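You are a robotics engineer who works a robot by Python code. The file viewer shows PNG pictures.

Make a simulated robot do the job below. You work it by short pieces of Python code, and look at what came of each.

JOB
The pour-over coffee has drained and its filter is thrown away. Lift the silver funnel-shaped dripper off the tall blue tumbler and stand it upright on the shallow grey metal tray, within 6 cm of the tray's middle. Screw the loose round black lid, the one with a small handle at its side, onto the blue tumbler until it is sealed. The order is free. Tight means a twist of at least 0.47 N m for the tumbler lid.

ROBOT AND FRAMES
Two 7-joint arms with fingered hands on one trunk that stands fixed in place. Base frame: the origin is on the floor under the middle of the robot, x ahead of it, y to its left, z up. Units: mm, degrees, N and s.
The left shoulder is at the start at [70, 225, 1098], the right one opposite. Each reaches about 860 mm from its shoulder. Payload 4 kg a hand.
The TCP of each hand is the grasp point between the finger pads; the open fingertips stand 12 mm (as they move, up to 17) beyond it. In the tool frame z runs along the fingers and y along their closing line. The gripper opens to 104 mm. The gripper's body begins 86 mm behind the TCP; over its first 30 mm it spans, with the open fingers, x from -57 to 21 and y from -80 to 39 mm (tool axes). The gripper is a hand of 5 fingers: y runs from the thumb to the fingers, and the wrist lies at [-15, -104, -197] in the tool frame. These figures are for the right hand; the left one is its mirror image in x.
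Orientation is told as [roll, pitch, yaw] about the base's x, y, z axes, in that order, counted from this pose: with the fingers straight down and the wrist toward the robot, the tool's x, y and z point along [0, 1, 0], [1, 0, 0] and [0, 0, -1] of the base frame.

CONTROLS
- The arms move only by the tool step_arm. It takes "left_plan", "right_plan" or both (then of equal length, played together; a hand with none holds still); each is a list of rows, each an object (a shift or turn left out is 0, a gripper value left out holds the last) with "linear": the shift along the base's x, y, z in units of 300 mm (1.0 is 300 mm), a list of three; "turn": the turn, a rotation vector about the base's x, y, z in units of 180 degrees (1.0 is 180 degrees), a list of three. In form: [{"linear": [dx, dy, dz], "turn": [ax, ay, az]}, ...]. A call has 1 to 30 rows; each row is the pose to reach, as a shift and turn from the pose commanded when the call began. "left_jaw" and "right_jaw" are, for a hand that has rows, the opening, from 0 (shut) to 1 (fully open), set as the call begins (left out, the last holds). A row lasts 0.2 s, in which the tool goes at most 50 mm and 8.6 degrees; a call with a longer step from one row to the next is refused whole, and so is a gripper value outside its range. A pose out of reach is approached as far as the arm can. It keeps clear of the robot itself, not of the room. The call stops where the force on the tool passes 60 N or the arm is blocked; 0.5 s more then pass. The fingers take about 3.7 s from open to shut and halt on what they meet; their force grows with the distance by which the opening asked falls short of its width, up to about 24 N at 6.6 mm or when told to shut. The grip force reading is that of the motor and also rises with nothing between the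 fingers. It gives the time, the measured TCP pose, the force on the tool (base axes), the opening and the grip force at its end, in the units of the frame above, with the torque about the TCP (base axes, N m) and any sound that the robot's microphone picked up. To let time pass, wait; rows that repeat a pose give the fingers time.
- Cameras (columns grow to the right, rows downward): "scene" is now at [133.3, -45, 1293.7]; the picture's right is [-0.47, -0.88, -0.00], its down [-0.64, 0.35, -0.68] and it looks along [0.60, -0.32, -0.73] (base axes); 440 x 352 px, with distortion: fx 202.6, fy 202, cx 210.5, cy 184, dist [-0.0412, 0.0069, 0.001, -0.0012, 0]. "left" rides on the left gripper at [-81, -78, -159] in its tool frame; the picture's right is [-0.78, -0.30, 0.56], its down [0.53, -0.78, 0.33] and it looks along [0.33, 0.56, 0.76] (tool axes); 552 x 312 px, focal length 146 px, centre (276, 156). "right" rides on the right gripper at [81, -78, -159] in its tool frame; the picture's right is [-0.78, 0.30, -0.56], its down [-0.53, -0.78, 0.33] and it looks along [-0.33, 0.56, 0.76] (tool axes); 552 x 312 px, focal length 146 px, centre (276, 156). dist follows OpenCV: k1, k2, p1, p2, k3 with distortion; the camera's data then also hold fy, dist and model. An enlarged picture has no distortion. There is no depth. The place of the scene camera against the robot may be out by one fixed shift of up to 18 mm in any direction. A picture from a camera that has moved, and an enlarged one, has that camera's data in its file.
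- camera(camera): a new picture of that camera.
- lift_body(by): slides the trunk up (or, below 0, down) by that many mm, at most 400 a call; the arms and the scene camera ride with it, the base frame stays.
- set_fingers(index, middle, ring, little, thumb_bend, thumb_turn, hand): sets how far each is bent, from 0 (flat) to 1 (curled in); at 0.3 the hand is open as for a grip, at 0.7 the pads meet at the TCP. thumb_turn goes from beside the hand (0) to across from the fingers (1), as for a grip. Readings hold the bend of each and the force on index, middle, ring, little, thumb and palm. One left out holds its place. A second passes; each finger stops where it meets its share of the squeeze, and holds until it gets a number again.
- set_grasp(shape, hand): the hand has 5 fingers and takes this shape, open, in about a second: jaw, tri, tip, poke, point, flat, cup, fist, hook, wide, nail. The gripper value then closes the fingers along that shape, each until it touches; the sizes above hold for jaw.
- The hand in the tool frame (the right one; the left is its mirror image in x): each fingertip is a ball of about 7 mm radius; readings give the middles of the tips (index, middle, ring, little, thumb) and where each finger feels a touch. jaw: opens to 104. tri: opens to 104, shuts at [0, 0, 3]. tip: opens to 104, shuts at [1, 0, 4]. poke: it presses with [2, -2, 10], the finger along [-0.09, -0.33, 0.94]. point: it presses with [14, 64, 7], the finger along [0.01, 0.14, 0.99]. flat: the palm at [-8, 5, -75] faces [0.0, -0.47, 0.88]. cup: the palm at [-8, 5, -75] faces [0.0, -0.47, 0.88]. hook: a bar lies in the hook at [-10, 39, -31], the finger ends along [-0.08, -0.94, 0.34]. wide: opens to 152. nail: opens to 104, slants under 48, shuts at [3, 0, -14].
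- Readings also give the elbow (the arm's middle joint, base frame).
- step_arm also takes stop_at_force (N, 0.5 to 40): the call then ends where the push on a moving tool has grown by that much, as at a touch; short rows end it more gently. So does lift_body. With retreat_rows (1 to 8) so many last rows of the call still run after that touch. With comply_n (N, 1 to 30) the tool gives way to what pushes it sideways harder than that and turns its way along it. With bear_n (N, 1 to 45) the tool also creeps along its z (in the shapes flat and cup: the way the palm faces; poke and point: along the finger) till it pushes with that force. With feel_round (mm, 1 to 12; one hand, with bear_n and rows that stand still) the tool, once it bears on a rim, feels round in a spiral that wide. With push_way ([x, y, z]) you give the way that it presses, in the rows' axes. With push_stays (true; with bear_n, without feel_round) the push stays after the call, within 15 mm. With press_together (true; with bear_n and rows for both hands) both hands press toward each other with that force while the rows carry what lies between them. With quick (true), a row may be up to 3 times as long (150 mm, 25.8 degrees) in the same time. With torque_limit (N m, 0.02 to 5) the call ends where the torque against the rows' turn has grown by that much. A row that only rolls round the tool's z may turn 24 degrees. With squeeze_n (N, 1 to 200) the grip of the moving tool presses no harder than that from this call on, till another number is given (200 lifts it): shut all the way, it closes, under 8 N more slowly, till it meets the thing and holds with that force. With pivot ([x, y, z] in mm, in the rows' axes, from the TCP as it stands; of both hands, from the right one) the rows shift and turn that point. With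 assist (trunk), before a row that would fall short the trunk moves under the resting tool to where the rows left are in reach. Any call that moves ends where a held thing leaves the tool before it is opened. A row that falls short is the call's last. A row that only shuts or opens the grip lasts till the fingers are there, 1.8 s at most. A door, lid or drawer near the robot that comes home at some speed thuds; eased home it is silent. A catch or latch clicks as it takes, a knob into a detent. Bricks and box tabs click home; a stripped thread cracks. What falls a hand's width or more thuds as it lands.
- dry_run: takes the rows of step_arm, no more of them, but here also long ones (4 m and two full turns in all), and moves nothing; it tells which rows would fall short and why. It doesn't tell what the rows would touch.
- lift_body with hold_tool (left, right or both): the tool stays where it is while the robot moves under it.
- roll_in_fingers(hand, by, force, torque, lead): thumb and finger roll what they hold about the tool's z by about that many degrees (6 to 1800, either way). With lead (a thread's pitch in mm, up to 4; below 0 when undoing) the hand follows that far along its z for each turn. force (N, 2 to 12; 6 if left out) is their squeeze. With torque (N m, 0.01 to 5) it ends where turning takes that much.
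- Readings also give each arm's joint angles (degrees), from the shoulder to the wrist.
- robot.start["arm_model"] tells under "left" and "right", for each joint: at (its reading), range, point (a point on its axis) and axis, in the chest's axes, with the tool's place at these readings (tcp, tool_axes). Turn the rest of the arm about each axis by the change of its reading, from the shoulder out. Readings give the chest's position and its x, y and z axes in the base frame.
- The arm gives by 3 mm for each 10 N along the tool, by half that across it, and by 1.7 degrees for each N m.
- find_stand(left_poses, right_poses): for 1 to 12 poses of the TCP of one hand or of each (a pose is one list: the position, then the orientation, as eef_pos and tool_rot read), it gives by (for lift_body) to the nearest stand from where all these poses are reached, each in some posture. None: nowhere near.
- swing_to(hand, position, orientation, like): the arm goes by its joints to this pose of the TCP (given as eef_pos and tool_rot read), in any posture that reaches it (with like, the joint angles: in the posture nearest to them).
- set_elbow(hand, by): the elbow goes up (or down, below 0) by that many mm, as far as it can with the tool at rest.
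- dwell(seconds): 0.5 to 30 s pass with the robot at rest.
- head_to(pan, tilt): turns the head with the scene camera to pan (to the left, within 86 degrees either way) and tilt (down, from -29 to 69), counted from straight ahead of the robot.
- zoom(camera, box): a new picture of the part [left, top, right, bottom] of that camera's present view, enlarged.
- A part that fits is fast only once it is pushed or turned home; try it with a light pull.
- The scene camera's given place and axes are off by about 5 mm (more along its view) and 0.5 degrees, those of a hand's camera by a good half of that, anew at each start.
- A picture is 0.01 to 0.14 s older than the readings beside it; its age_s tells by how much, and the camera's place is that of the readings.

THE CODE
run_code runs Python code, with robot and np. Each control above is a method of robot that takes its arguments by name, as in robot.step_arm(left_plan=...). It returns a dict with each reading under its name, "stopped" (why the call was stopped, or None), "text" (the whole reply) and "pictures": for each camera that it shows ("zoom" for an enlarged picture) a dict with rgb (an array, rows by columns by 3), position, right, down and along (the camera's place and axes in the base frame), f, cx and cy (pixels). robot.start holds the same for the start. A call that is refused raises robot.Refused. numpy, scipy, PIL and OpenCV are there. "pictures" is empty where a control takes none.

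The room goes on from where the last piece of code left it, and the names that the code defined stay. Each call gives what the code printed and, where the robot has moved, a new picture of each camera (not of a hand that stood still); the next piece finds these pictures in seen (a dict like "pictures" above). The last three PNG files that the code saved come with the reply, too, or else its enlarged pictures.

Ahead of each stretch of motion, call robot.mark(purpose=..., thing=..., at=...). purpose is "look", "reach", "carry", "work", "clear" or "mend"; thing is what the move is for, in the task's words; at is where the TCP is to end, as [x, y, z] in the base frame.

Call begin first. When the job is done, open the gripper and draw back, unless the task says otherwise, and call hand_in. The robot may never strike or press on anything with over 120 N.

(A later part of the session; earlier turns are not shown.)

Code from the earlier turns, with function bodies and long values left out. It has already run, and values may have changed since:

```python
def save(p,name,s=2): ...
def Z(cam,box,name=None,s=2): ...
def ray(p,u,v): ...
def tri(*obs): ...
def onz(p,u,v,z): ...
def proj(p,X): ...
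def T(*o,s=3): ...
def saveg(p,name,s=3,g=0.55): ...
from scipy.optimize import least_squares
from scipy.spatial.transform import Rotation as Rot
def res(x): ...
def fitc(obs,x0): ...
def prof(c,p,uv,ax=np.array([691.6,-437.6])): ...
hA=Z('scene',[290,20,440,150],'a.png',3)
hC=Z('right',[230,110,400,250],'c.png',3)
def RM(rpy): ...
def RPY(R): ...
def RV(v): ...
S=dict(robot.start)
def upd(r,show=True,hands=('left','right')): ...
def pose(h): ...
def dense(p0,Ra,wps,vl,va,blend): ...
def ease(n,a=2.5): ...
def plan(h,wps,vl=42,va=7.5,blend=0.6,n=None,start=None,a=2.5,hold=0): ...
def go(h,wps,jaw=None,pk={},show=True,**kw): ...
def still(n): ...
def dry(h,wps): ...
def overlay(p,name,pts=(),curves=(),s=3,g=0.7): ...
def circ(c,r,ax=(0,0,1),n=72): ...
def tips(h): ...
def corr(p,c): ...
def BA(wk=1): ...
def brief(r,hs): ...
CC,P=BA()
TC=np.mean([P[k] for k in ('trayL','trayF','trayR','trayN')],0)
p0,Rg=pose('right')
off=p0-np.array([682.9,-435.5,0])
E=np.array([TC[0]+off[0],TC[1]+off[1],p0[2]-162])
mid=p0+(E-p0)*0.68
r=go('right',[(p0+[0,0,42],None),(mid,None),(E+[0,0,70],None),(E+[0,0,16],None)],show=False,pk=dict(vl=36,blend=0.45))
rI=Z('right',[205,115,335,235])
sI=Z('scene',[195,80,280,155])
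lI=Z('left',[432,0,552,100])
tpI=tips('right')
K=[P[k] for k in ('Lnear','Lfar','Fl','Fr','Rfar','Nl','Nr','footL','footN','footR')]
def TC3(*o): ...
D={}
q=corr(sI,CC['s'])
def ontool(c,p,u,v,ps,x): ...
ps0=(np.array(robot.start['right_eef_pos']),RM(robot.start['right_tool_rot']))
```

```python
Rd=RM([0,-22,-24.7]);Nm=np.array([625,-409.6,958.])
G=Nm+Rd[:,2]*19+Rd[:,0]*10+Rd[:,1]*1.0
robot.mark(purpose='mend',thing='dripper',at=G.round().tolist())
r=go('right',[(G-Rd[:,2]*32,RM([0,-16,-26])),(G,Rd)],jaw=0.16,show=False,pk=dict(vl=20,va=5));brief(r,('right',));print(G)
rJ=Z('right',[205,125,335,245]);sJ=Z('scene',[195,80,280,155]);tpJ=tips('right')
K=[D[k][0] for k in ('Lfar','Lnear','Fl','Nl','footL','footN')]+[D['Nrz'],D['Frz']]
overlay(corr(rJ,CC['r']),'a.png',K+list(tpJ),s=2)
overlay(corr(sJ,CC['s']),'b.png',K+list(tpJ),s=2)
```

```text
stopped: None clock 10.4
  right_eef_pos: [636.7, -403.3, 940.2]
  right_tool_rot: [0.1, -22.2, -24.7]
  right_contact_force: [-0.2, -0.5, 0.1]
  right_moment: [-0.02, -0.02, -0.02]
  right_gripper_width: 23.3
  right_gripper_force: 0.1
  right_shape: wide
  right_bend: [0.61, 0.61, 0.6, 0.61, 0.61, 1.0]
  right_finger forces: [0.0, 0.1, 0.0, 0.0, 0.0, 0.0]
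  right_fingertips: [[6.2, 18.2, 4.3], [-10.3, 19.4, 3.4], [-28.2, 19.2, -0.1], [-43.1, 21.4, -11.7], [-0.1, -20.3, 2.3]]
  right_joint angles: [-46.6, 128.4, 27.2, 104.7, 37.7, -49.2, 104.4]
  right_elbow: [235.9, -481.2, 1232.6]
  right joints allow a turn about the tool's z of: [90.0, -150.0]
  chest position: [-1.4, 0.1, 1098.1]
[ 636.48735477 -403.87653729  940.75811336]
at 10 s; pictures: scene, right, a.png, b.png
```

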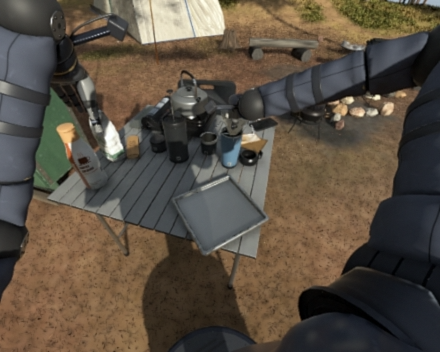

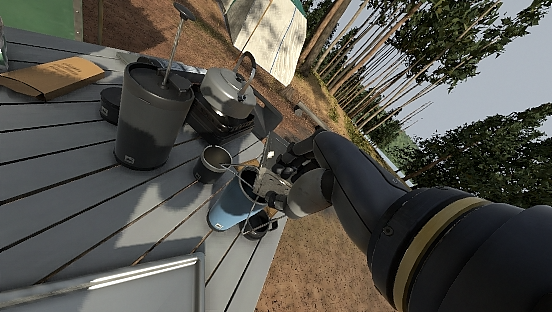

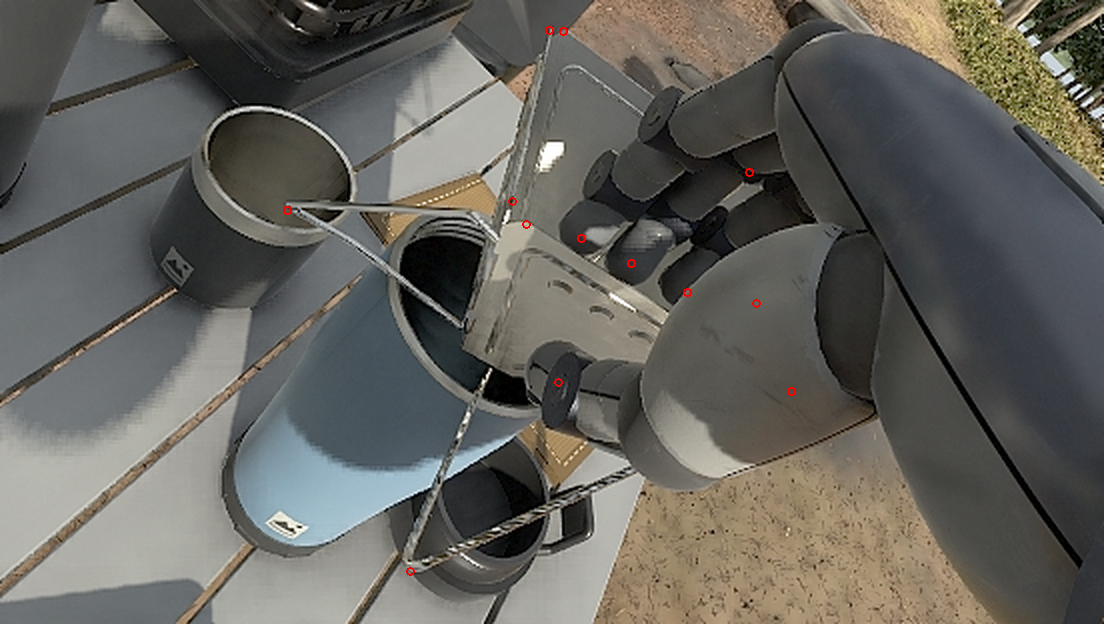

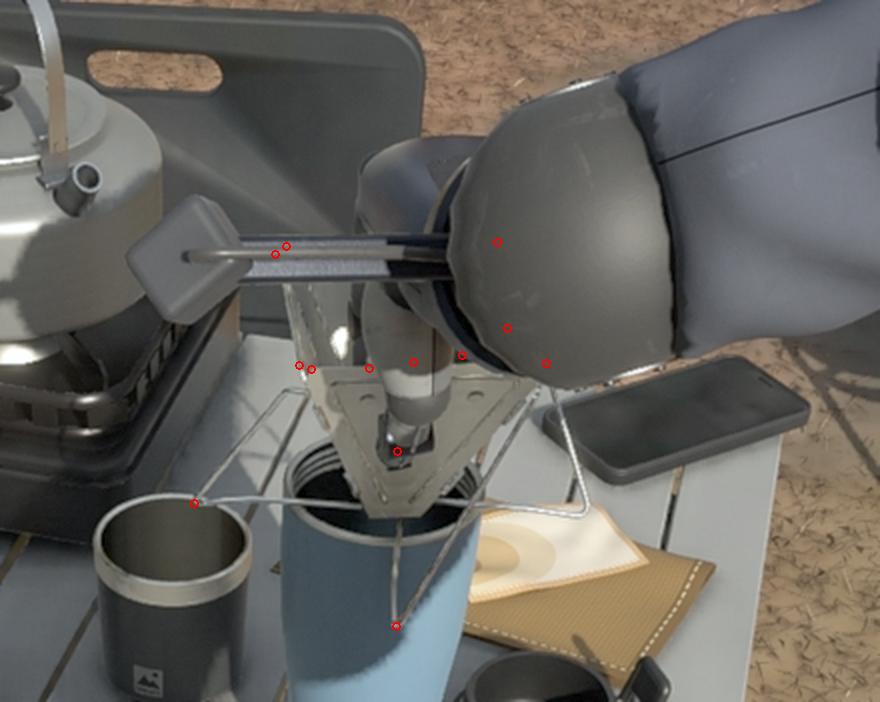

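```python
r=upd(robot.step_arm(right_plan=still(1),right_jaw=0,squeeze_n=20),False);brief(r,('right',))
pG=pose('right')
if S['right_finger forces'][4]>8:
    robot.mark(purpose='carry',thing='dripper',at=[453,-243,779])
    r=go('right',[(pG[0]+[0,0,22],None)],show=False,pk=dict(vl=12));brief(r,('right',))
rK=Z('right',[205,125,335,245]);sK=Z('scene',[195,80,280,155]);lK=Z('left',[432,0,552,100])
dd=pose('right')[0]-pG[0]
overlay(corr(rK,CC['r']),'a.png',[k+dd for k in K],s=2)
overlay(corr(sK,CC['s']),'b.png',[k+dd for k in K],s=2)
overlay(corr(lK,CC['l']),'c.png',[k+dd for k in K],s=2)
```

```text
stopped: None clock 12.1
  right_eef_pos: [636.7, -403.4, 940.1]
  right_tool_rot: [0.0, -22.1, -24.7]
  right_contact_force: [1.0, -0.1, -0.2]
  right_mean force: [-0.02, 0.01, 0.15]
  right_moment: [-0.06, 0.05, 0.0]
  right_gripper_width: 0.0
  right_gripper_force: 19.8
  right_shape: wide
  right_bend: [0.7, 0.71, 0.71, 0.72, 0.69, 1.0]
  right_finger forces: [13.5, 3.4, 2.8, 0.0, 19.9, 0.0]
  right_fingertips: [[9.4, 2.9, 4.3], [-10.3, 2.6, 2.1], [-27.4, 1.5, 0.5], [-43.6, 2.9, -12.6], [1.7, -8.3, 2.1]]
  right_touch: [[10.1, -0.9, 4.1], [-11.5, -1.7, 2.0], [-27.6, -3.4, -0.3], -, [1.7, -4.6, 1.8]]
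  right_joint angles: [-46.6, 128.4, 27.2, 104.7, 37.7, -49.2, 104.4]
  right_elbow: [235.9, -481.2, 1232.6]
  right joints allow a turn about the tool's z of: [90.0, -150.0]
  chest position: [-1.4, 0.1, 1098.1]
stopped: None clock 13.6
  right_eef_pos: [638.9, -402.6, 962.0]
  right_tool_rot: [0.1, -22.0, -24.8]
  right_contact_force: [-0.7, 0.6, -0.6]
  right_moment: [0.0, 0.05, -0.01]
  right_gripper_width: 0.0
  right_gripper_force: 19.6
  right_shape: wide
  right_bend: [0.7, 0.71, 0.72, 0.72, 0.69, 1.0]
  right_finger forces: [13.2, 3.9, 1.9, 0.0, 19.4, 0.0]
  right_fingertips: [[7.9, 3.3, 5.3], [-9.3, 3.4, 2.5], [-27.4, 0.8, -0.2], [-43.6, 2.9, -12.6], [2.2, -8.0, 2.8]]
  right_touch: [[7.5, 0.4, 4.0], [-9.2, -2.2, 2.2], [-26.4, -4.1, -1.2], -, [1.3, -2.6, 3.6]]
  right_joint angles: [-43.4, 128.7, 26.9, 104.5, 41.9, -49.0, 100.9]
  right_elbow: [227.3, -475.6, 1240.7]
  right joints allow a turn about the tool's z of: [100.0, -150.0]
  chest position: [-1.2, -0.0, 1098.1]
at 14 s; pictures: scene, right, a.png, b.png, c.png
```

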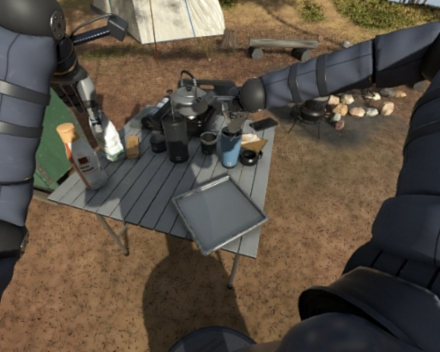

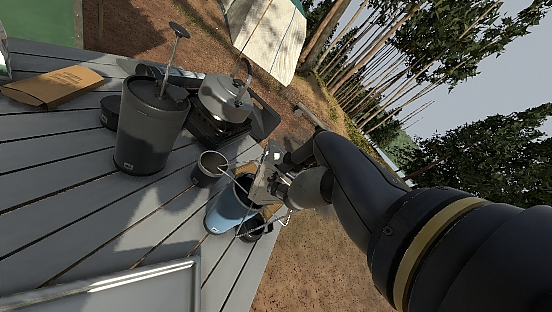

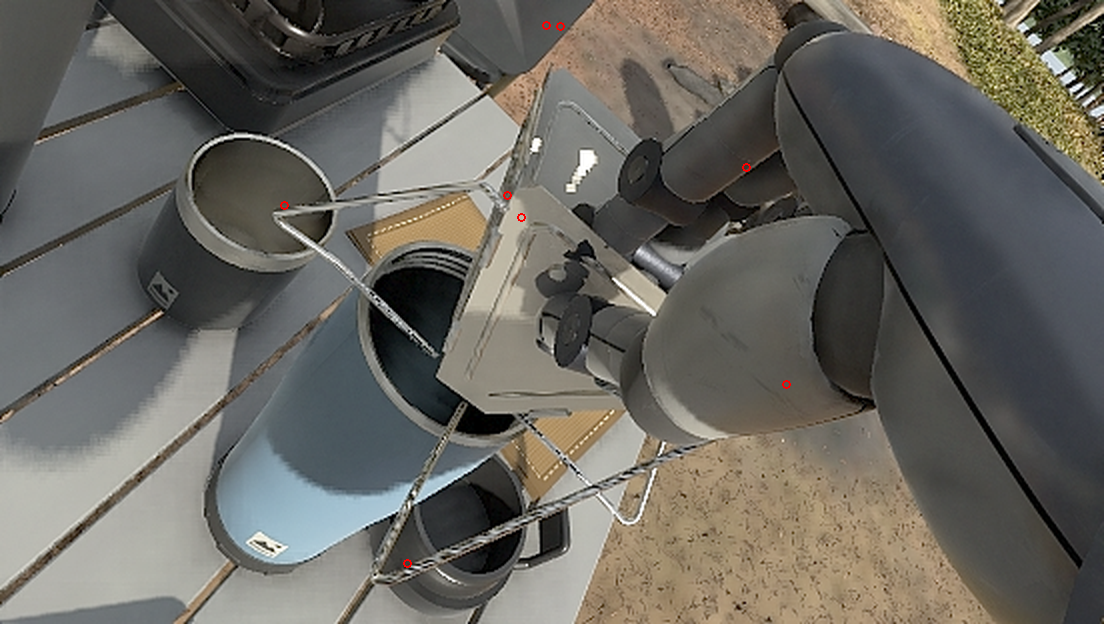

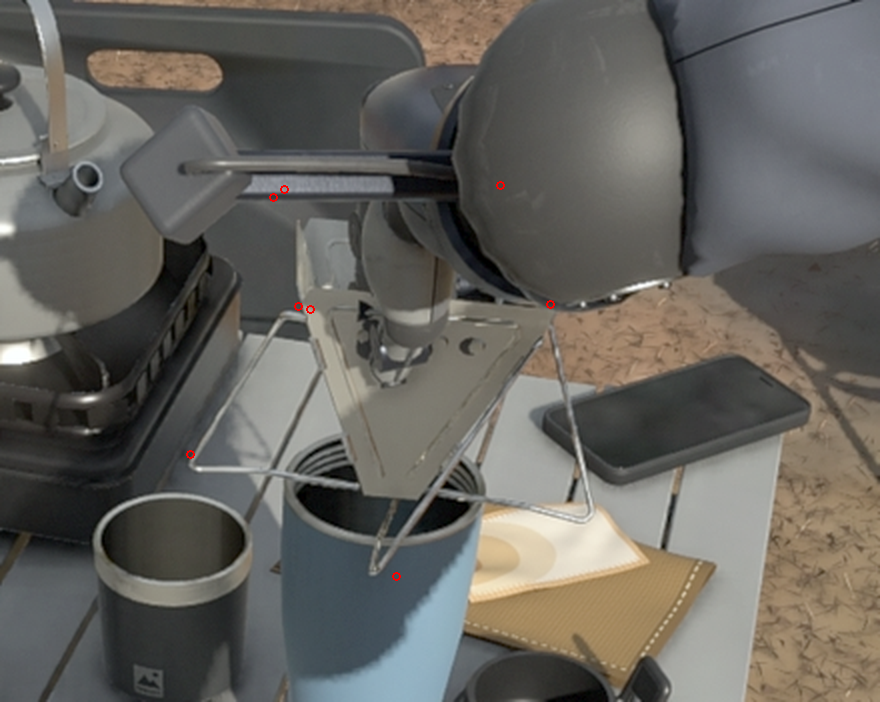

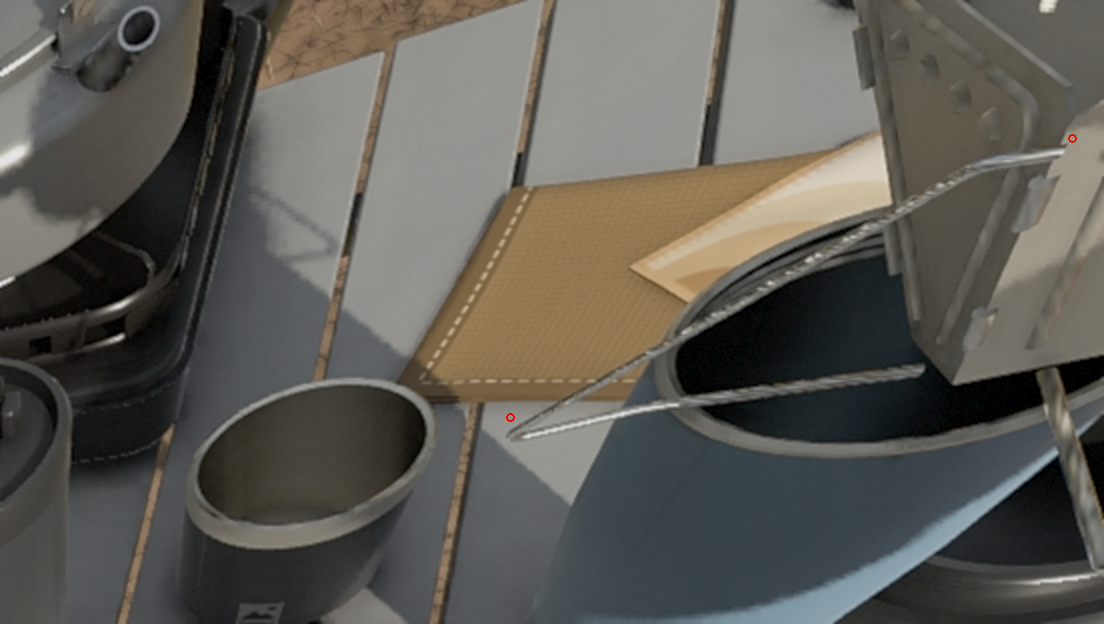

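```python
# dripper model in its own frame (origin under centre at foot level, x far, y left)
Rz=RV([0,0,-30.3]);O=np.array([682.85,-435.6,868.])
M={k:Rz.T@(P[k]-O) for k in ('Lnear','Lfar','Fl','Fr','Rfar','Nl','Nr','footL','footN','footR','botNL','botNR')}
M['footF']=M['footN']*[-1,-1,1]
print({k:v.round(1).tolist() for k,v in M.items()})
def fitpose(M,obs,x0,s=2):
    def f(x):
        R=RV(x[3:]);r=[]
        for c,p,d in obs:
            q=corr(p,CC[c])
            for k,uv in d.items():
                X=x[:3]+R@M[k];r+=list((proj(q,X)[0]-np.array(uv)/s)/q['f']*((X-q['position'])@q['along']))
        return r
    o=least_squares(f,x0);return o.x[:3],RV(o.x[3:]),np.sqrt(np.mean(o.fun**2))
t,Rdr,e=fitpose(M,[('r',rK,{'footL':(275,215),'footN':(375,581),'footR':(628,522),'Nl':(540,186),'botNL':(439,374),'botNR':(483,412),'Fl':(560,69)}),('s',sK,{'footL':(191,467),'footN':(373,573),'footR':(587,519),'botNL':(365,494),'botNR':(417,499),'Lfar':(298,222)}),('l',lK,{'footL':(510,438),'botNL':(954,383),'Lnear':(1070,87)})],[660,-428,880,0,0,-25])
print(t.round(1),Rot.from_matrix(Rdr).as_euler('xyz',degrees=True).round(1),e)
for k in ('footL','footN','footR','footF','Nl','Nr'):print(k,(t+Rdr@M[k]).round(1),(pose('right')[1].T@(t+Rdr@M[k]-pose('right')[0])).round(1))
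```

```text
{'Lnear': [-41.6, 46.1, 90.2], 'Lfar': [41.0, 45.9, 90.0], 'Fl': [46.7, 41.7, 89.8], 'Fr': [46.3, -41.6, 90.3], 'Rfar': [42.8, -46.9, 89.1], 'Nl': [-47.4, 42.0, 91.3], 'Nr': [-45.6, -42.0, 89.8], 'footL': [8.1, 79.9, -0.4], 'footN': [-79.8, 8.3, 0.7], 'footR': [-7.3, -79.4, -0.2], 'botNL': [-11.5, 9.9, 3.3], 'botNR': [-12.4, -11.3, 3.8], 'footF': [79.8, -8.3, 0.7]}
[ 657.5 -419.8  883.5] [  3.8  11.3 -31.5] 0.6702992692846087
footL [ 706.8 -356.5  886.7] [70.2 11.  85.7]
footN [ 595.3 -372.   900.4] [  9.4 -71.7  37.5]
footR [ 609.1 -483.1  879.6] [-85.7 -24.6  78.7]
footF [ 720.  -467.8  868.1] [-25.4  58.4 124.8]
Nl [ 652.3 -374.5  984.9] [ 31.2   8.9 -21. ]
Nr [ 608.9 -446.1  977.6] [-52.1  -2.5 -17.9]
at 14 s; pictures: none, as the robot has not moved
```

```python
p0,Rg=pose('right');Rl=RV([0,0,-31.5])@Rdr.T
inh=(Rg.T@(t-p0),Rg.T@Rdr)
r=go('right',[(p0+[2,-1,32],Rl@Rg)],show=False,pk=dict(vl=12,va=4));brief(r,('right',))
rL=Z('right',[205,125,335,245]);sL=Z('scene',[195,80,280,155]);lL=Z('left',[432,0,552,100])
p1,R1=pose('right');KK=[p1+R1@(inh[0]+inh[1]@m) for m in M.values()]
overlay(corr(rL,CC['r']),'a.png',KK,s=2)
overlay(corr(sL,CC['s']),'b.png',KK,s=2)
overlay(corr(lL,CC['l']),'c.png',KK,s=2)
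```

```text
stopped: None clock 15.3
  right_eef_pos: [640.6, -404.7, 993.7]
  right_tool_rot: [-5.8, -32.5, -21.5]
  right_contact_force: [0.1, 0.8, -1.5]
  right_moment: [0.02, 0.04, 0.02]
  right_gripper_width: 0.0
  right_gripper_force: 20.2
  right_shape: wide
  right_bend: [0.7, 0.71, 0.72, 0.72, 0.69, 1.0]
  right_finger forces: [13.7, 4.2, 1.9, 0.1, 20.4, 0.0]
  right_fingertips: [[7.9, 3.3, 5.3], [-11.2, 3.0, 2.9], [-27.4, 0.8, -0.2], [-43.6, 2.9, -12.6], [1.4, -8.6, 1.9]]
  right_touch: [[8.3, 0.0, 4.0], [-10.1, -2.4, 2.1], [-27.9, -4.0, -1.1], -, [0.8, -3.6, 3.5]]
  right_joint angles: [-42.3, 128.6, 27.0, 109.1, 28.8, -57.3, 105.6]
  right_elbow: [224.2, -477.6, 1246.6]
  right joints allow a turn about the tool's z of: [110.0, -190.0]
  chest position: [-1.3, -0.2, 1098.1]
at 15 s; pictures: scene, right, a.png, b.png, c.png
```

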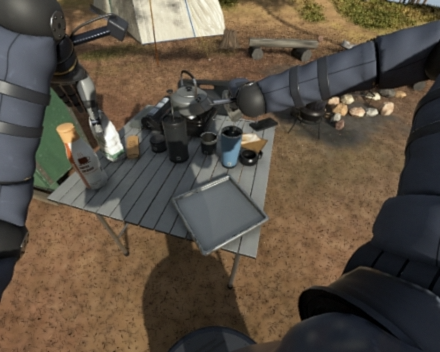

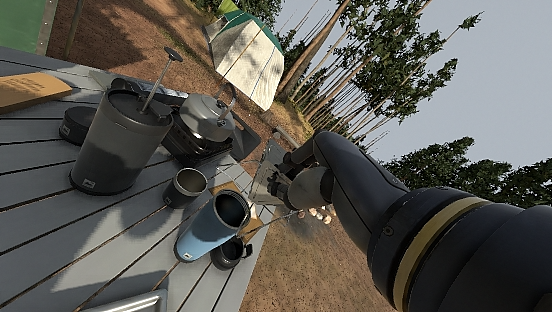

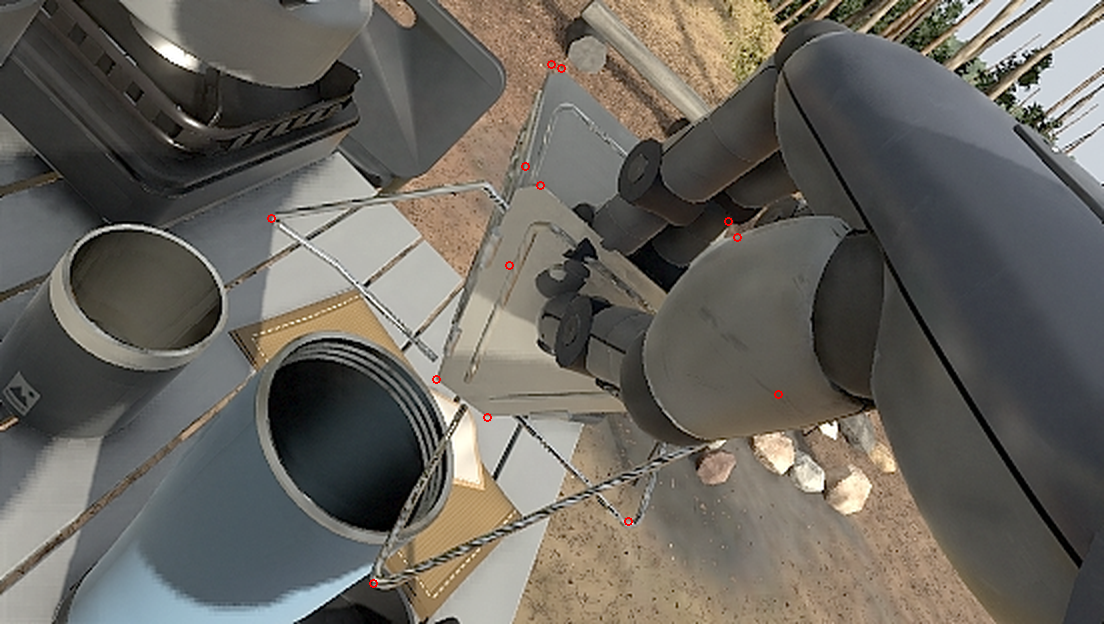

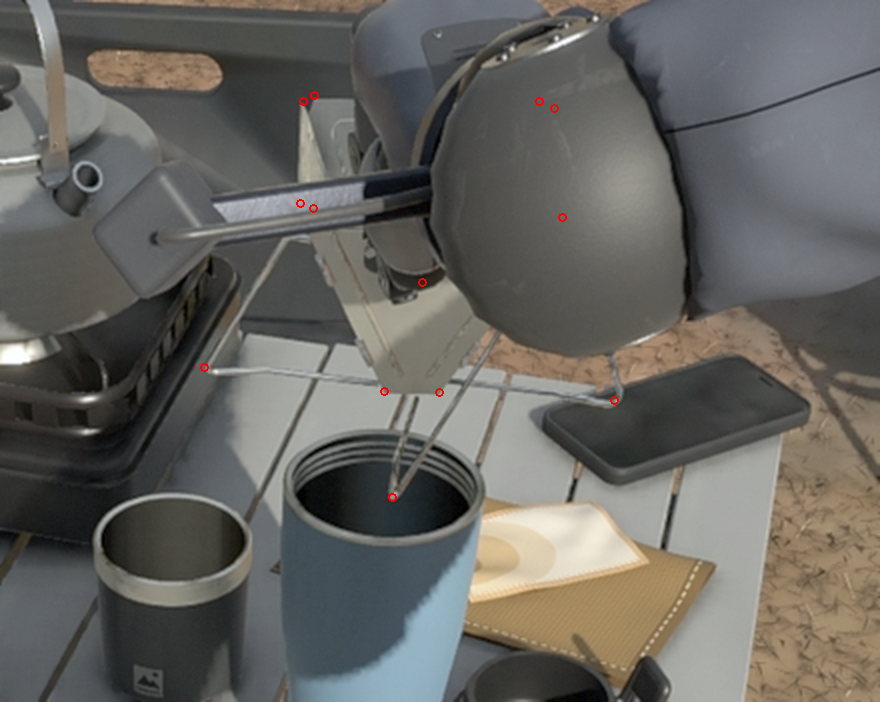

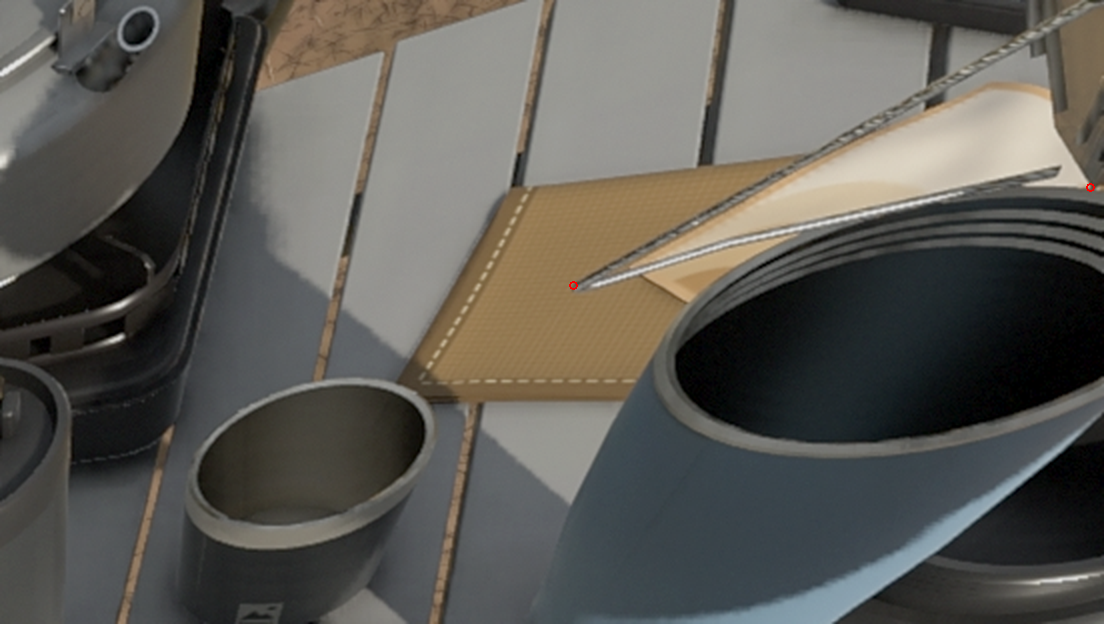

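```python
p1,R1=pose('right');o1=p1+R1@inh[0];print(o1)
E=p1+np.array([TC[0],TC[1],706])-o1
robot.mark(purpose='carry',thing='dripper',at=E.round().tolist())
mid=p1+(E-p1)*0.62;mid[2]=p1[2]-12
r=go('right',[(mid,None),(E+[0,0,70],None),(E+[0,0,13],None)],show=False,pk=dict(vl=34,blend=0.6));brief(r,('right',))
rM=Z('right',[165,115,365,275]);sM=Z('scene',[160,150,290,260]);lM=Z('left',[370,130,552,312])
p1,R1=pose('right');KK=[p1+R1@(inh[0]+inh[1]@m) for m in M.values()]
overlay(corr(rM,CC['r']),'a.png',KK,s=2)
overlay(corr(sM,CC['s']),'b.png',KK,s=2)
overlay(corr(lM,CC['l']),'c.png',KK,s=2)
```

```text
[ 669.43379317 -433.44746731  921.98882585]
right hand would fall short: row 11, 12, 13, 14 (row 11: joint 1, 2 at its end (1 is at the shoulder); short by 29.0 mm and 0.0 degrees; another posture of the arm reaches the last pose; with assist the robot looks for a place from which the rows are in reach)
right fingertips at the last pose, as now bent (base frame): [[462.0, -234.0, 789.0], [453.0, -250.0, 792.0], [443.0, -264.0, 795.0], [432.0, -274.0, 807.0], [449.0, -235.0, 786.0]]
Traceback (most recent call last):
  File "code21", line 6, in <module>
    r=go('right',[(mid,None),(E+[0,0,70],None),(E+[0,0,13],None)],show=False,pk=dict(vl=34,blend=0.6));brief(r,('right',))
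  File "code8", line 43, in go
    if 'every row is in reach' not in d['text']: print(d['text']);raise Exception('reach')
                                                                  ^^^^^^^^^^^^^^^^^^^^^^^^
Exception: reach
at 15 s; pictures: scene
```

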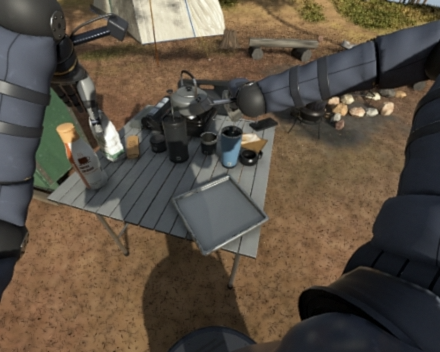

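```python
AM=robot.start['arm_model']
def FK(h,q,cz=1098):
    m=AM[h];R=np.eye(3);t=np.zeros(3);J=[];AX=[]
    for i in range(7):
        p=np.array(m['point'][i]);a=np.array(m['axis'][i]);a=a/np.linalg.norm(a)
        J.append(R@p+t);AX.append(R@a)
        Ri=Rot.from_rotvec(a*np.radians(q[i]-m['at'][i])).as_matrix()
        t=t+R@(p-Ri@p);R=R@Ri
    c=np.array([0,0,cz])
    return R@np.array(m['tcp'])+t+c,R@np.array(m['tool_axes']).T,np.array(J)+c,np.array(AX)
p,R,J,_=FK('right',S['right_joint angles']);print(p,RPY(R),J[3],J[5])
def IK(h,p,R,q0,cz=1098,marg=3,it=60):
    R=RM(R) if np.shape(R)==(3,) else R
    lo,hi=np.array(AM[h]['range']).T;lo=lo+marg;hi=hi-marg;q=np.clip(np.array(q0,float),lo,hi)
    for k in range(it):
        pp,RR,J,AX=FK(h,q,cz);e=np.r_[np.array(p)-pp,200*Rot.from_matrix(R@RR.T).as_rotvec()]
        if np.linalg.norm(e)<0.3:break
        Jm=np.r_[np.cross(AX,pp-J).T,200*AX.T];free=np.ones(7)
        for _ in range(3):
            Jf=Jm*free;dq=np.degrees(Jf.T@np.linalg.solve(Jf@Jf.T+100*np.eye(6),e))
            bad=((q<=lo+1e-6)&(dq<0))|((q>=hi-1e-6)&(dq>0))
            if not bad.any():break
            free[bad]=0
        dq*=min(1,20/(np.abs(dq).max()+1e-9));q=np.clip(q+dq,lo,hi)
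    return q.round(0),round(float(np.linalg.norm(e)),1),J[3].round(),J[5].round()
keys={'tray':(E,R1),'lid':([662,-518,728],[0,0,0]),'hand':([500,-90,1000],[90,0,0]),'tum':([683,-435,780],[72,0,-55]),'work':([590,-75,780],[72,0,-55])}
for cz in (1098,1020,950):
    print('cz',cz)
    for k,(p,R) in keys.items():
        print(' ',k,IK('right',p,R,S['right_joint angles'],cz),'|',IK('right',p,R,[20,45,0,90,0,-30,60],cz))
for dy in (0,20,40,60,80):
    Ry=RV([0,0,dy]);Ee=np.array([TC[0],TC[1],706])+Ry@(p1-o1);mid=p1+(Ee-p1)*0.62;mid[2]=p1[2]-12
    print(dy,robot.dry_run(right_plan=plan('right',[(mid,RV([0,0,dy*.62])@R1),(Ee+[0,0,70],Ry@R1),(Ee,None)],vl=34))['text'].split('\n')[0])
```

```text
[ 639.4342221  -403.95562612  993.98997875] [ -5.99841841 -32.52598952 -21.41603725] [ 226.28883558 -477.03459924 1243.70925437] [ 460.51091008 -327.74362904 1104.46936693]
cz 1098
  tray (array([-63., 144.,  19., 139.,  13., -83., 146.]), 63.9, array([ 320., -413., 1204.]), array([ 293., -226.,  958.])) | (array([-10.,  20., -26., 131., -45., -74.,  52.]), 0.1, array([  32., -328.,  786.]), array([ 276., -164.,  888.]))
  lid (array([-63., 144.,  -5.,  75.,  82.,   8.,  63.]), 68.4, array([ 316., -420., 1201.]), array([ 507., -498.,  969.])) | (array([ 54.,  50., -50.,  47.,  74., -46., -12.]), 0.0, array([ 258., -467.,  975.]), array([ 558., -533.,  925.]))
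  hand (array([-63., 125.,  33., 121.,  96.,  37.,  81.]), 0.2, array([ 253., -490., 1173.]), array([ 395., -287.,  985.])) | (array([ 17.,  45., -19., 121.,  87., -28.,  58.]), 0.0, array([ 157., -452.,  874.]), array([ 395., -287.,  985.]))
  tum (array([-63., 120.,  26.,  88.,  24., -14., 169.]), 108.7, array([ 232., -506., 1161.]), array([ 477., -467.,  973.])) | (array([ 15.,  38.,  -7.,  74.,  42., -13.,  75.]), 0.1, array([ 158., -424.,  849.]), array([ 466., -460.,  827.]))
  work (array([-63., 144.,  40., 115.,  37., -42., 169.]), 163.4, array([ 321., -408., 1209.]), array([ 439., -191., 1021.])) | (array([ -4., -17.,  -8., 104., -33., -27.,  94.]), 0.0, array([  66., -125.,  783.]), array([ 373., -100.,  827.]))
cz 1020
  tray (array([-63., 144.,  31., 141.,  22., -95., 139.]), 27.6, array([ 321., -410., 1129.]), array([ 295., -188.,  914.])) | (array([  3.,  26., -31., 141., -36., -92.,  47.]), 0.2, array([ 104., -362.,  721.]), array([ 276., -163.,  888.]))
  lid (array([-63., 144.,  -3.,  65.,  31.,  17., 115.]), 18.7, array([ 316., -420., 1123.]), array([ 540., -520.,  932.])) | (array([ 57.,  54., -45.,  56.,  69., -56.,  -7.]), 0.0, array([ 251., -482.,  919.]), array([ 558., -533.,  925.]))
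  hand (array([-63., 114.,  51., 125.,  99.,  18.,  83.]), 0.1, array([ 210., -519., 1078.]), array([ 395., -287.,  985.])) | (array([ 27.,  44., -16., 125.,  79., -37.,  76.]), 0.0, array([ 195., -451.,  813.]), array([ 395., -287.,  985.]))
  tum (array([-63., 114.,  34.,  90.,  18., -16., 169.]), 68.5, array([ 208., -521., 1072.]), array([ 473., -467.,  920.])) | (array([ 16.,  37.,   2.,  85.,  38., -28.,  76.]), 0.0, array([ 162., -423.,  772.]), array([ 466., -460.,  827.]))
  work (array([-63., 144.,  48., 117.,  37., -52., 169.]), 125.8, array([ 322., -407., 1133.]), array([ 429., -163.,  974.])) | (array([  1., -13., -15., 114., -31., -44.,  94.]), 0.2, array([  93., -147.,  700.]), array([ 373., -100.,  827.]))
cz 950
  tray (array([ -63.,  144.,   47.,  141.,   35., -106.,  130.]), 23.2, array([ 322., -407., 1063.]), array([ 303., -149.,  891.])) | (array([  24.,   26.,  -37.,  141.,  -31., -112.,   42.]), 22.9, array([ 207., -357.,  680.]), array([ 300., -144.,  886.]))
  lid (array([-59., 144.,  -2.,  59.,  12.,  27., 133.]), 0.1, array([ 307., -420., 1071.]), array([ 557., -533.,  925.])) | (array([ 62.,  55., -42.,  59.,  67., -65.,  -6.]), 0.0, array([ 255., -487.,  870.]), array([ 558., -533.,  925.]))
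  hand (array([-49., 115.,  49., 125.,  99.,  11.,  93.]), 0.2, array([ 194., -517., 1043.]), array([ 396., -287.,  985.])) | (array([ 39.,  44., -16., 125.,  77., -44.,  87.]), 0.0, array([ 236., -449.,  773.]), array([ 396., -287.,  985.]))
  tum (array([-63., 110.,  42.,  93.,  14., -19., 169.]), 37.0, array([ 189., -530.,  994.]), array([ 469., -464.,  877.])) | (array([ 20.,  38.,   5.,  91.,  37., -39.,  79.]), 0.2, array([ 178., -430.,  714.]), array([ 466., -460.,  827.]))
  work (array([-63., 144.,  56., 120.,  36., -62., 169.]), 96.4, array([ 320., -408., 1065.]), array([ 415., -141.,  937.])) | (array([  9.,  -9., -19., 121., -29., -59.,  95.]), 0.1, array([ 140., -167.,  632.]), array([ 373., -100.,  827.]))
0 right hand would fall short: row 10, 11, 12, 13, 14 (row 10: joint 1, 2 at its end (1 is at the shoulder); short by 7.0 mm and 0.0 degrees; another posture of the arm reaches the last pose; with assist the robot looks for a place from which the rows are in reach)
20 right hand would fall short: row 8, 9, 10, 11, 12, 13, 14 (row 8: joint 4 at its end (1 is at the shoulder); short by 6.0 mm and 0.0 degrees; another posture of the arm reaches the last pose; with assist the robot looks for a place from which the rows are in reach)
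40 right hand would fall short: row 14 (row 14: joint 1 at its end (1 is at the shoulder); short by 7.0 mm and 0.0 degrees; another posture of the arm reaches the last pose; with assist the robot looks for a place from which the rows are in reach)
60 every row is in reach
80 every row is in reach
at 15 s; pictures: scene
```

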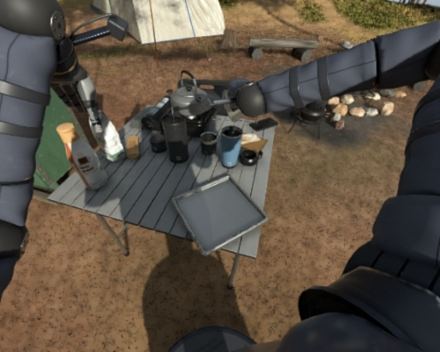

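```python
dy=65;Ry=RV([0,0,dy]);E=np.array([TC[0],TC[1],706])+Ry@(p1-o1);RE=Ry@R1
mid=p1+(E-p1)*0.62;mid[2]=p1[2]-12
robot.mark(purpose='carry',thing='dripper',at=E.round().tolist())
r=go('right',[(mid,RV([0,0,dy*.62])@R1),(E+[0,0,70],RE),(E+[0,0,13],None)],show=False,pk=dict(vl=34,blend=0.6));brief(r,('right',))
rM=Z('right',[165,115,365,275]);sM=Z('scene',[160,150,290,260]);lM=Z('left',[370,130,552,312])
p1,R1=pose('right');KK=[p1+R1@(inh[0]+inh[1]@m) for m in M.values()]
overlay(corr(rM,CC['r']),'a.png',KK,s=2)
overlay(corr(sM,CC['s']),'b.png',KK,s=2)
overlay(corr(lM,CC['l']),'c.png',KK,s=2)
```

```text
stopped: None clock 19.1
  right_eef_pos: [443.0, -281.7, 790.8]
  right_tool_rot: [-6.0, -32.5, 43.6]
  right_contact_force: [-0.1, -0.6, -1.2]
  right_moment: [-0.04, 0.06, 0.03]
  right_gripper_width: 0.0
  right_gripper_force: 20.2
  right_shape: wide
  right_bend: [0.7, 0.72, 0.72, 0.72, 0.69, 1.0]
  right_finger forces: [14.4, 5.6, 1.7, 0.7, 23.0, 0.0]
  right_fingertips: [[9.2, 4.0, 4.1], [-10.1, 1.6, 1.6], [-27.0, 1.3, -0.8], [-41.7, 1.5, -13.4], [0.8, -7.6, 3.3]]
  right_touch: [[8.6, 0.1, 3.4], [-9.2, -2.3, 0.8], [-27.9, -4.5, -0.4], [-40.6, -4.1, -13.5], [0.9, -3.5, 3.1]]
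  right_joint angles: [-29.8, 64.2, 5.9, 120.2, 106.4, -17.0, -58.2]
  right_elbow: [15.7, -521.1, 963.4]
  right joints allow a turn about the tool's z of: [0.0, -190.0]
  chest position: [-1.3, -0.1, 1097.8]
at 19 s; pictures: scene, right, a.png, b.png, c.png
```

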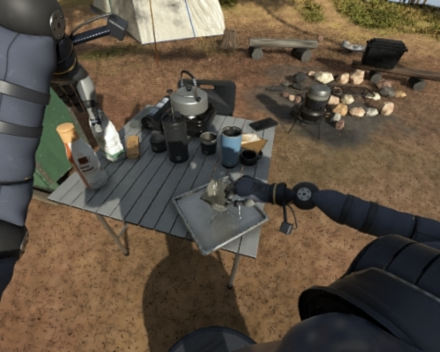

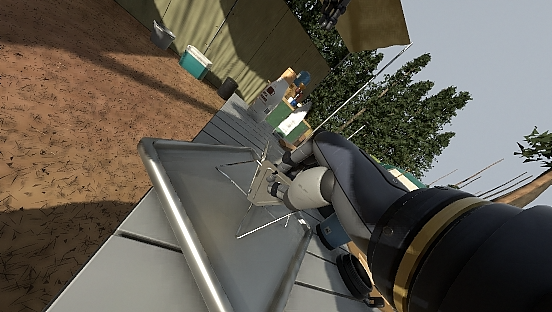

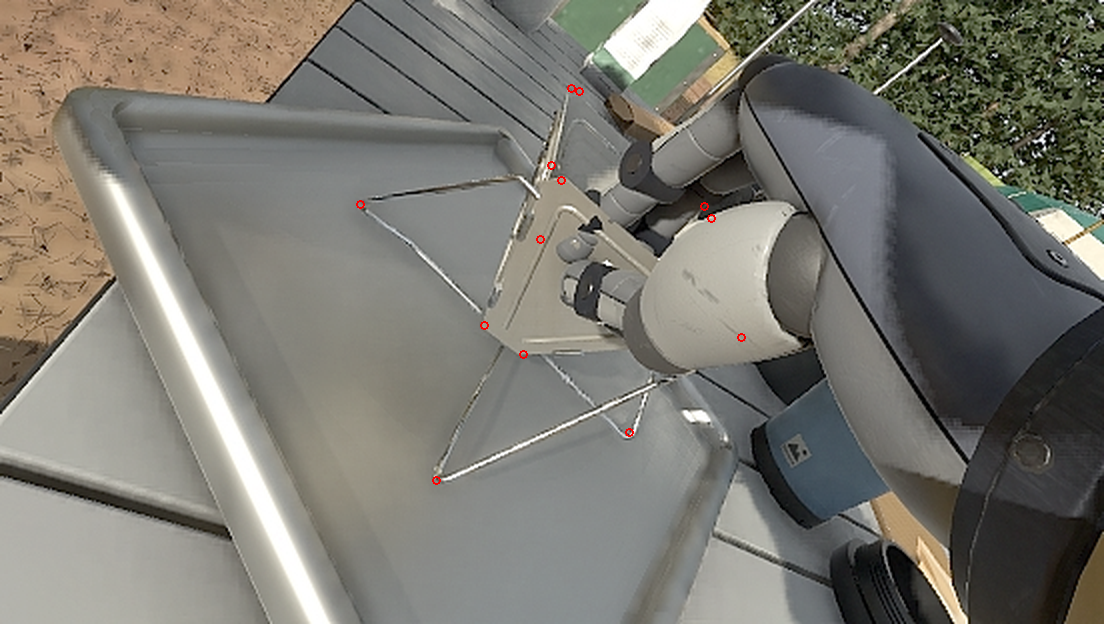

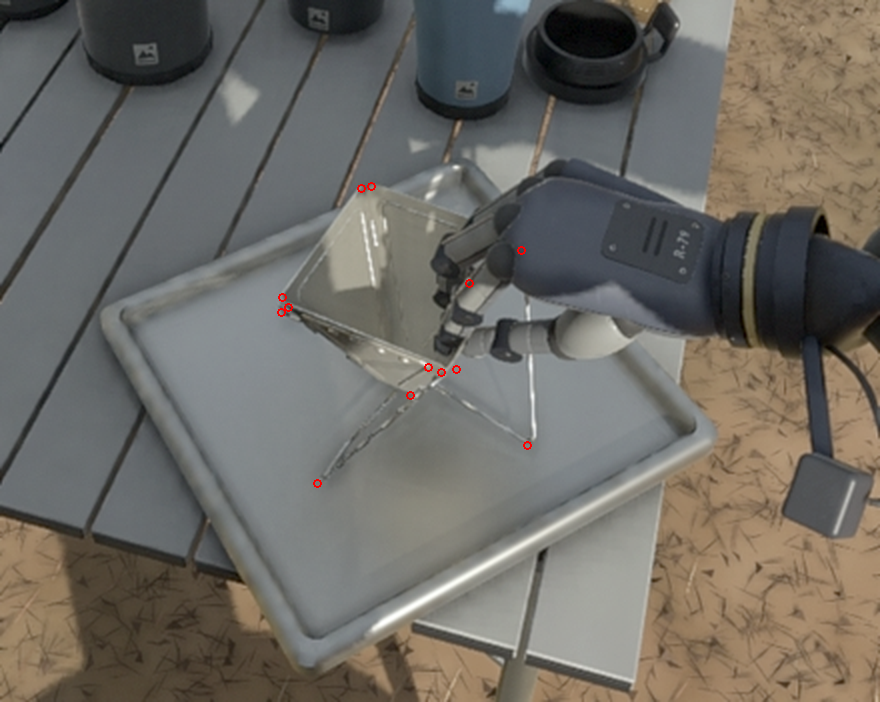

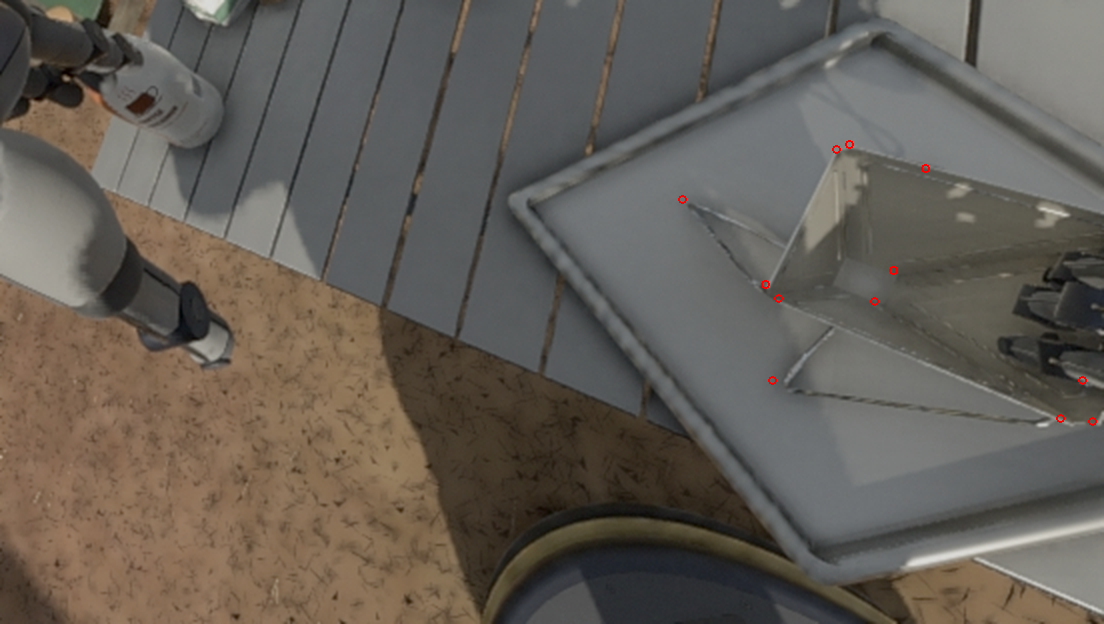

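```python
p1,R1=pose('right')
r=go('right',[(p1+[0,0,-22],None)],show=False,pk=dict(vl=2.5,a=0.5),stop_at_force=2.5);brief(r,('right',))
p1,R1=pose('right');print(p1+R1@inh[0])
rN=Z('right',[320,245,400,312]);saveg(rN,'a.png')
rN2=Z('right',[165,115,365,275]);KK=[p1+R1@(inh[0]+inh[1]@m) for m in M.values()]
overlay(corr(rN2,CC['r']),'b.png',KK,s=2)
```

```text
stopped: stopped in row 8 (right hand): the force on the tool changed by as much as was asked; the commanded pose now lies on the row's line, as far along as the tool got clock 21.3
  right_eef_pos: [444.3, -280.7, 778.8]
  right_tool_rot: [-6.0, -32.5, 43.6]
  right_contact_force: [-0.3, 0.5, -1.2]
  right_moment: [0.0, 0.03, 0.0]
  right_gripper_width: 0.0
  right_gripper_force: 20.5
  right_shape: wide
  right_bend: [0.7, 0.72, 0.72, 0.72, 0.69, 1.0]
  right_finger forces: [14.0, 5.6, 1.6, 0.1, 21.7, 0.0]
  right_fingertips: [[8.8, 4.2, 4.2], [-12.5, 1.4, 1.6], [-26.4, 0.4, 0.0], [-41.8, 0.7, -11.8], [0.4, -7.6, 2.0]]
  right_touch: [[8.6, -0.8, 2.5], [-11.4, -2.8, 1.6], [-25.5, -5.8, -0.6], -, [0.4, -3.3, 3.1]]
  right_joint angles: [-28.2, 61.6, 4.4, 118.6, 106.4, -18.5, -60.7]
  right_elbow: [13.4, -516.2, 951.2]
  right joints allow a turn about the tool's z of: [60.0, -190.0]
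  chest position: [-1.4, 0.1, 1097.7]
  stopped in row 8 (right hand): the force on the tool changed by as much as was asked; the commanded pose now lies on the row's line, as far along as the tool got
[ 482.68695972 -266.87486272  707.13687206]
at 21 s; pictures: scene, right, a.png, b.png
```

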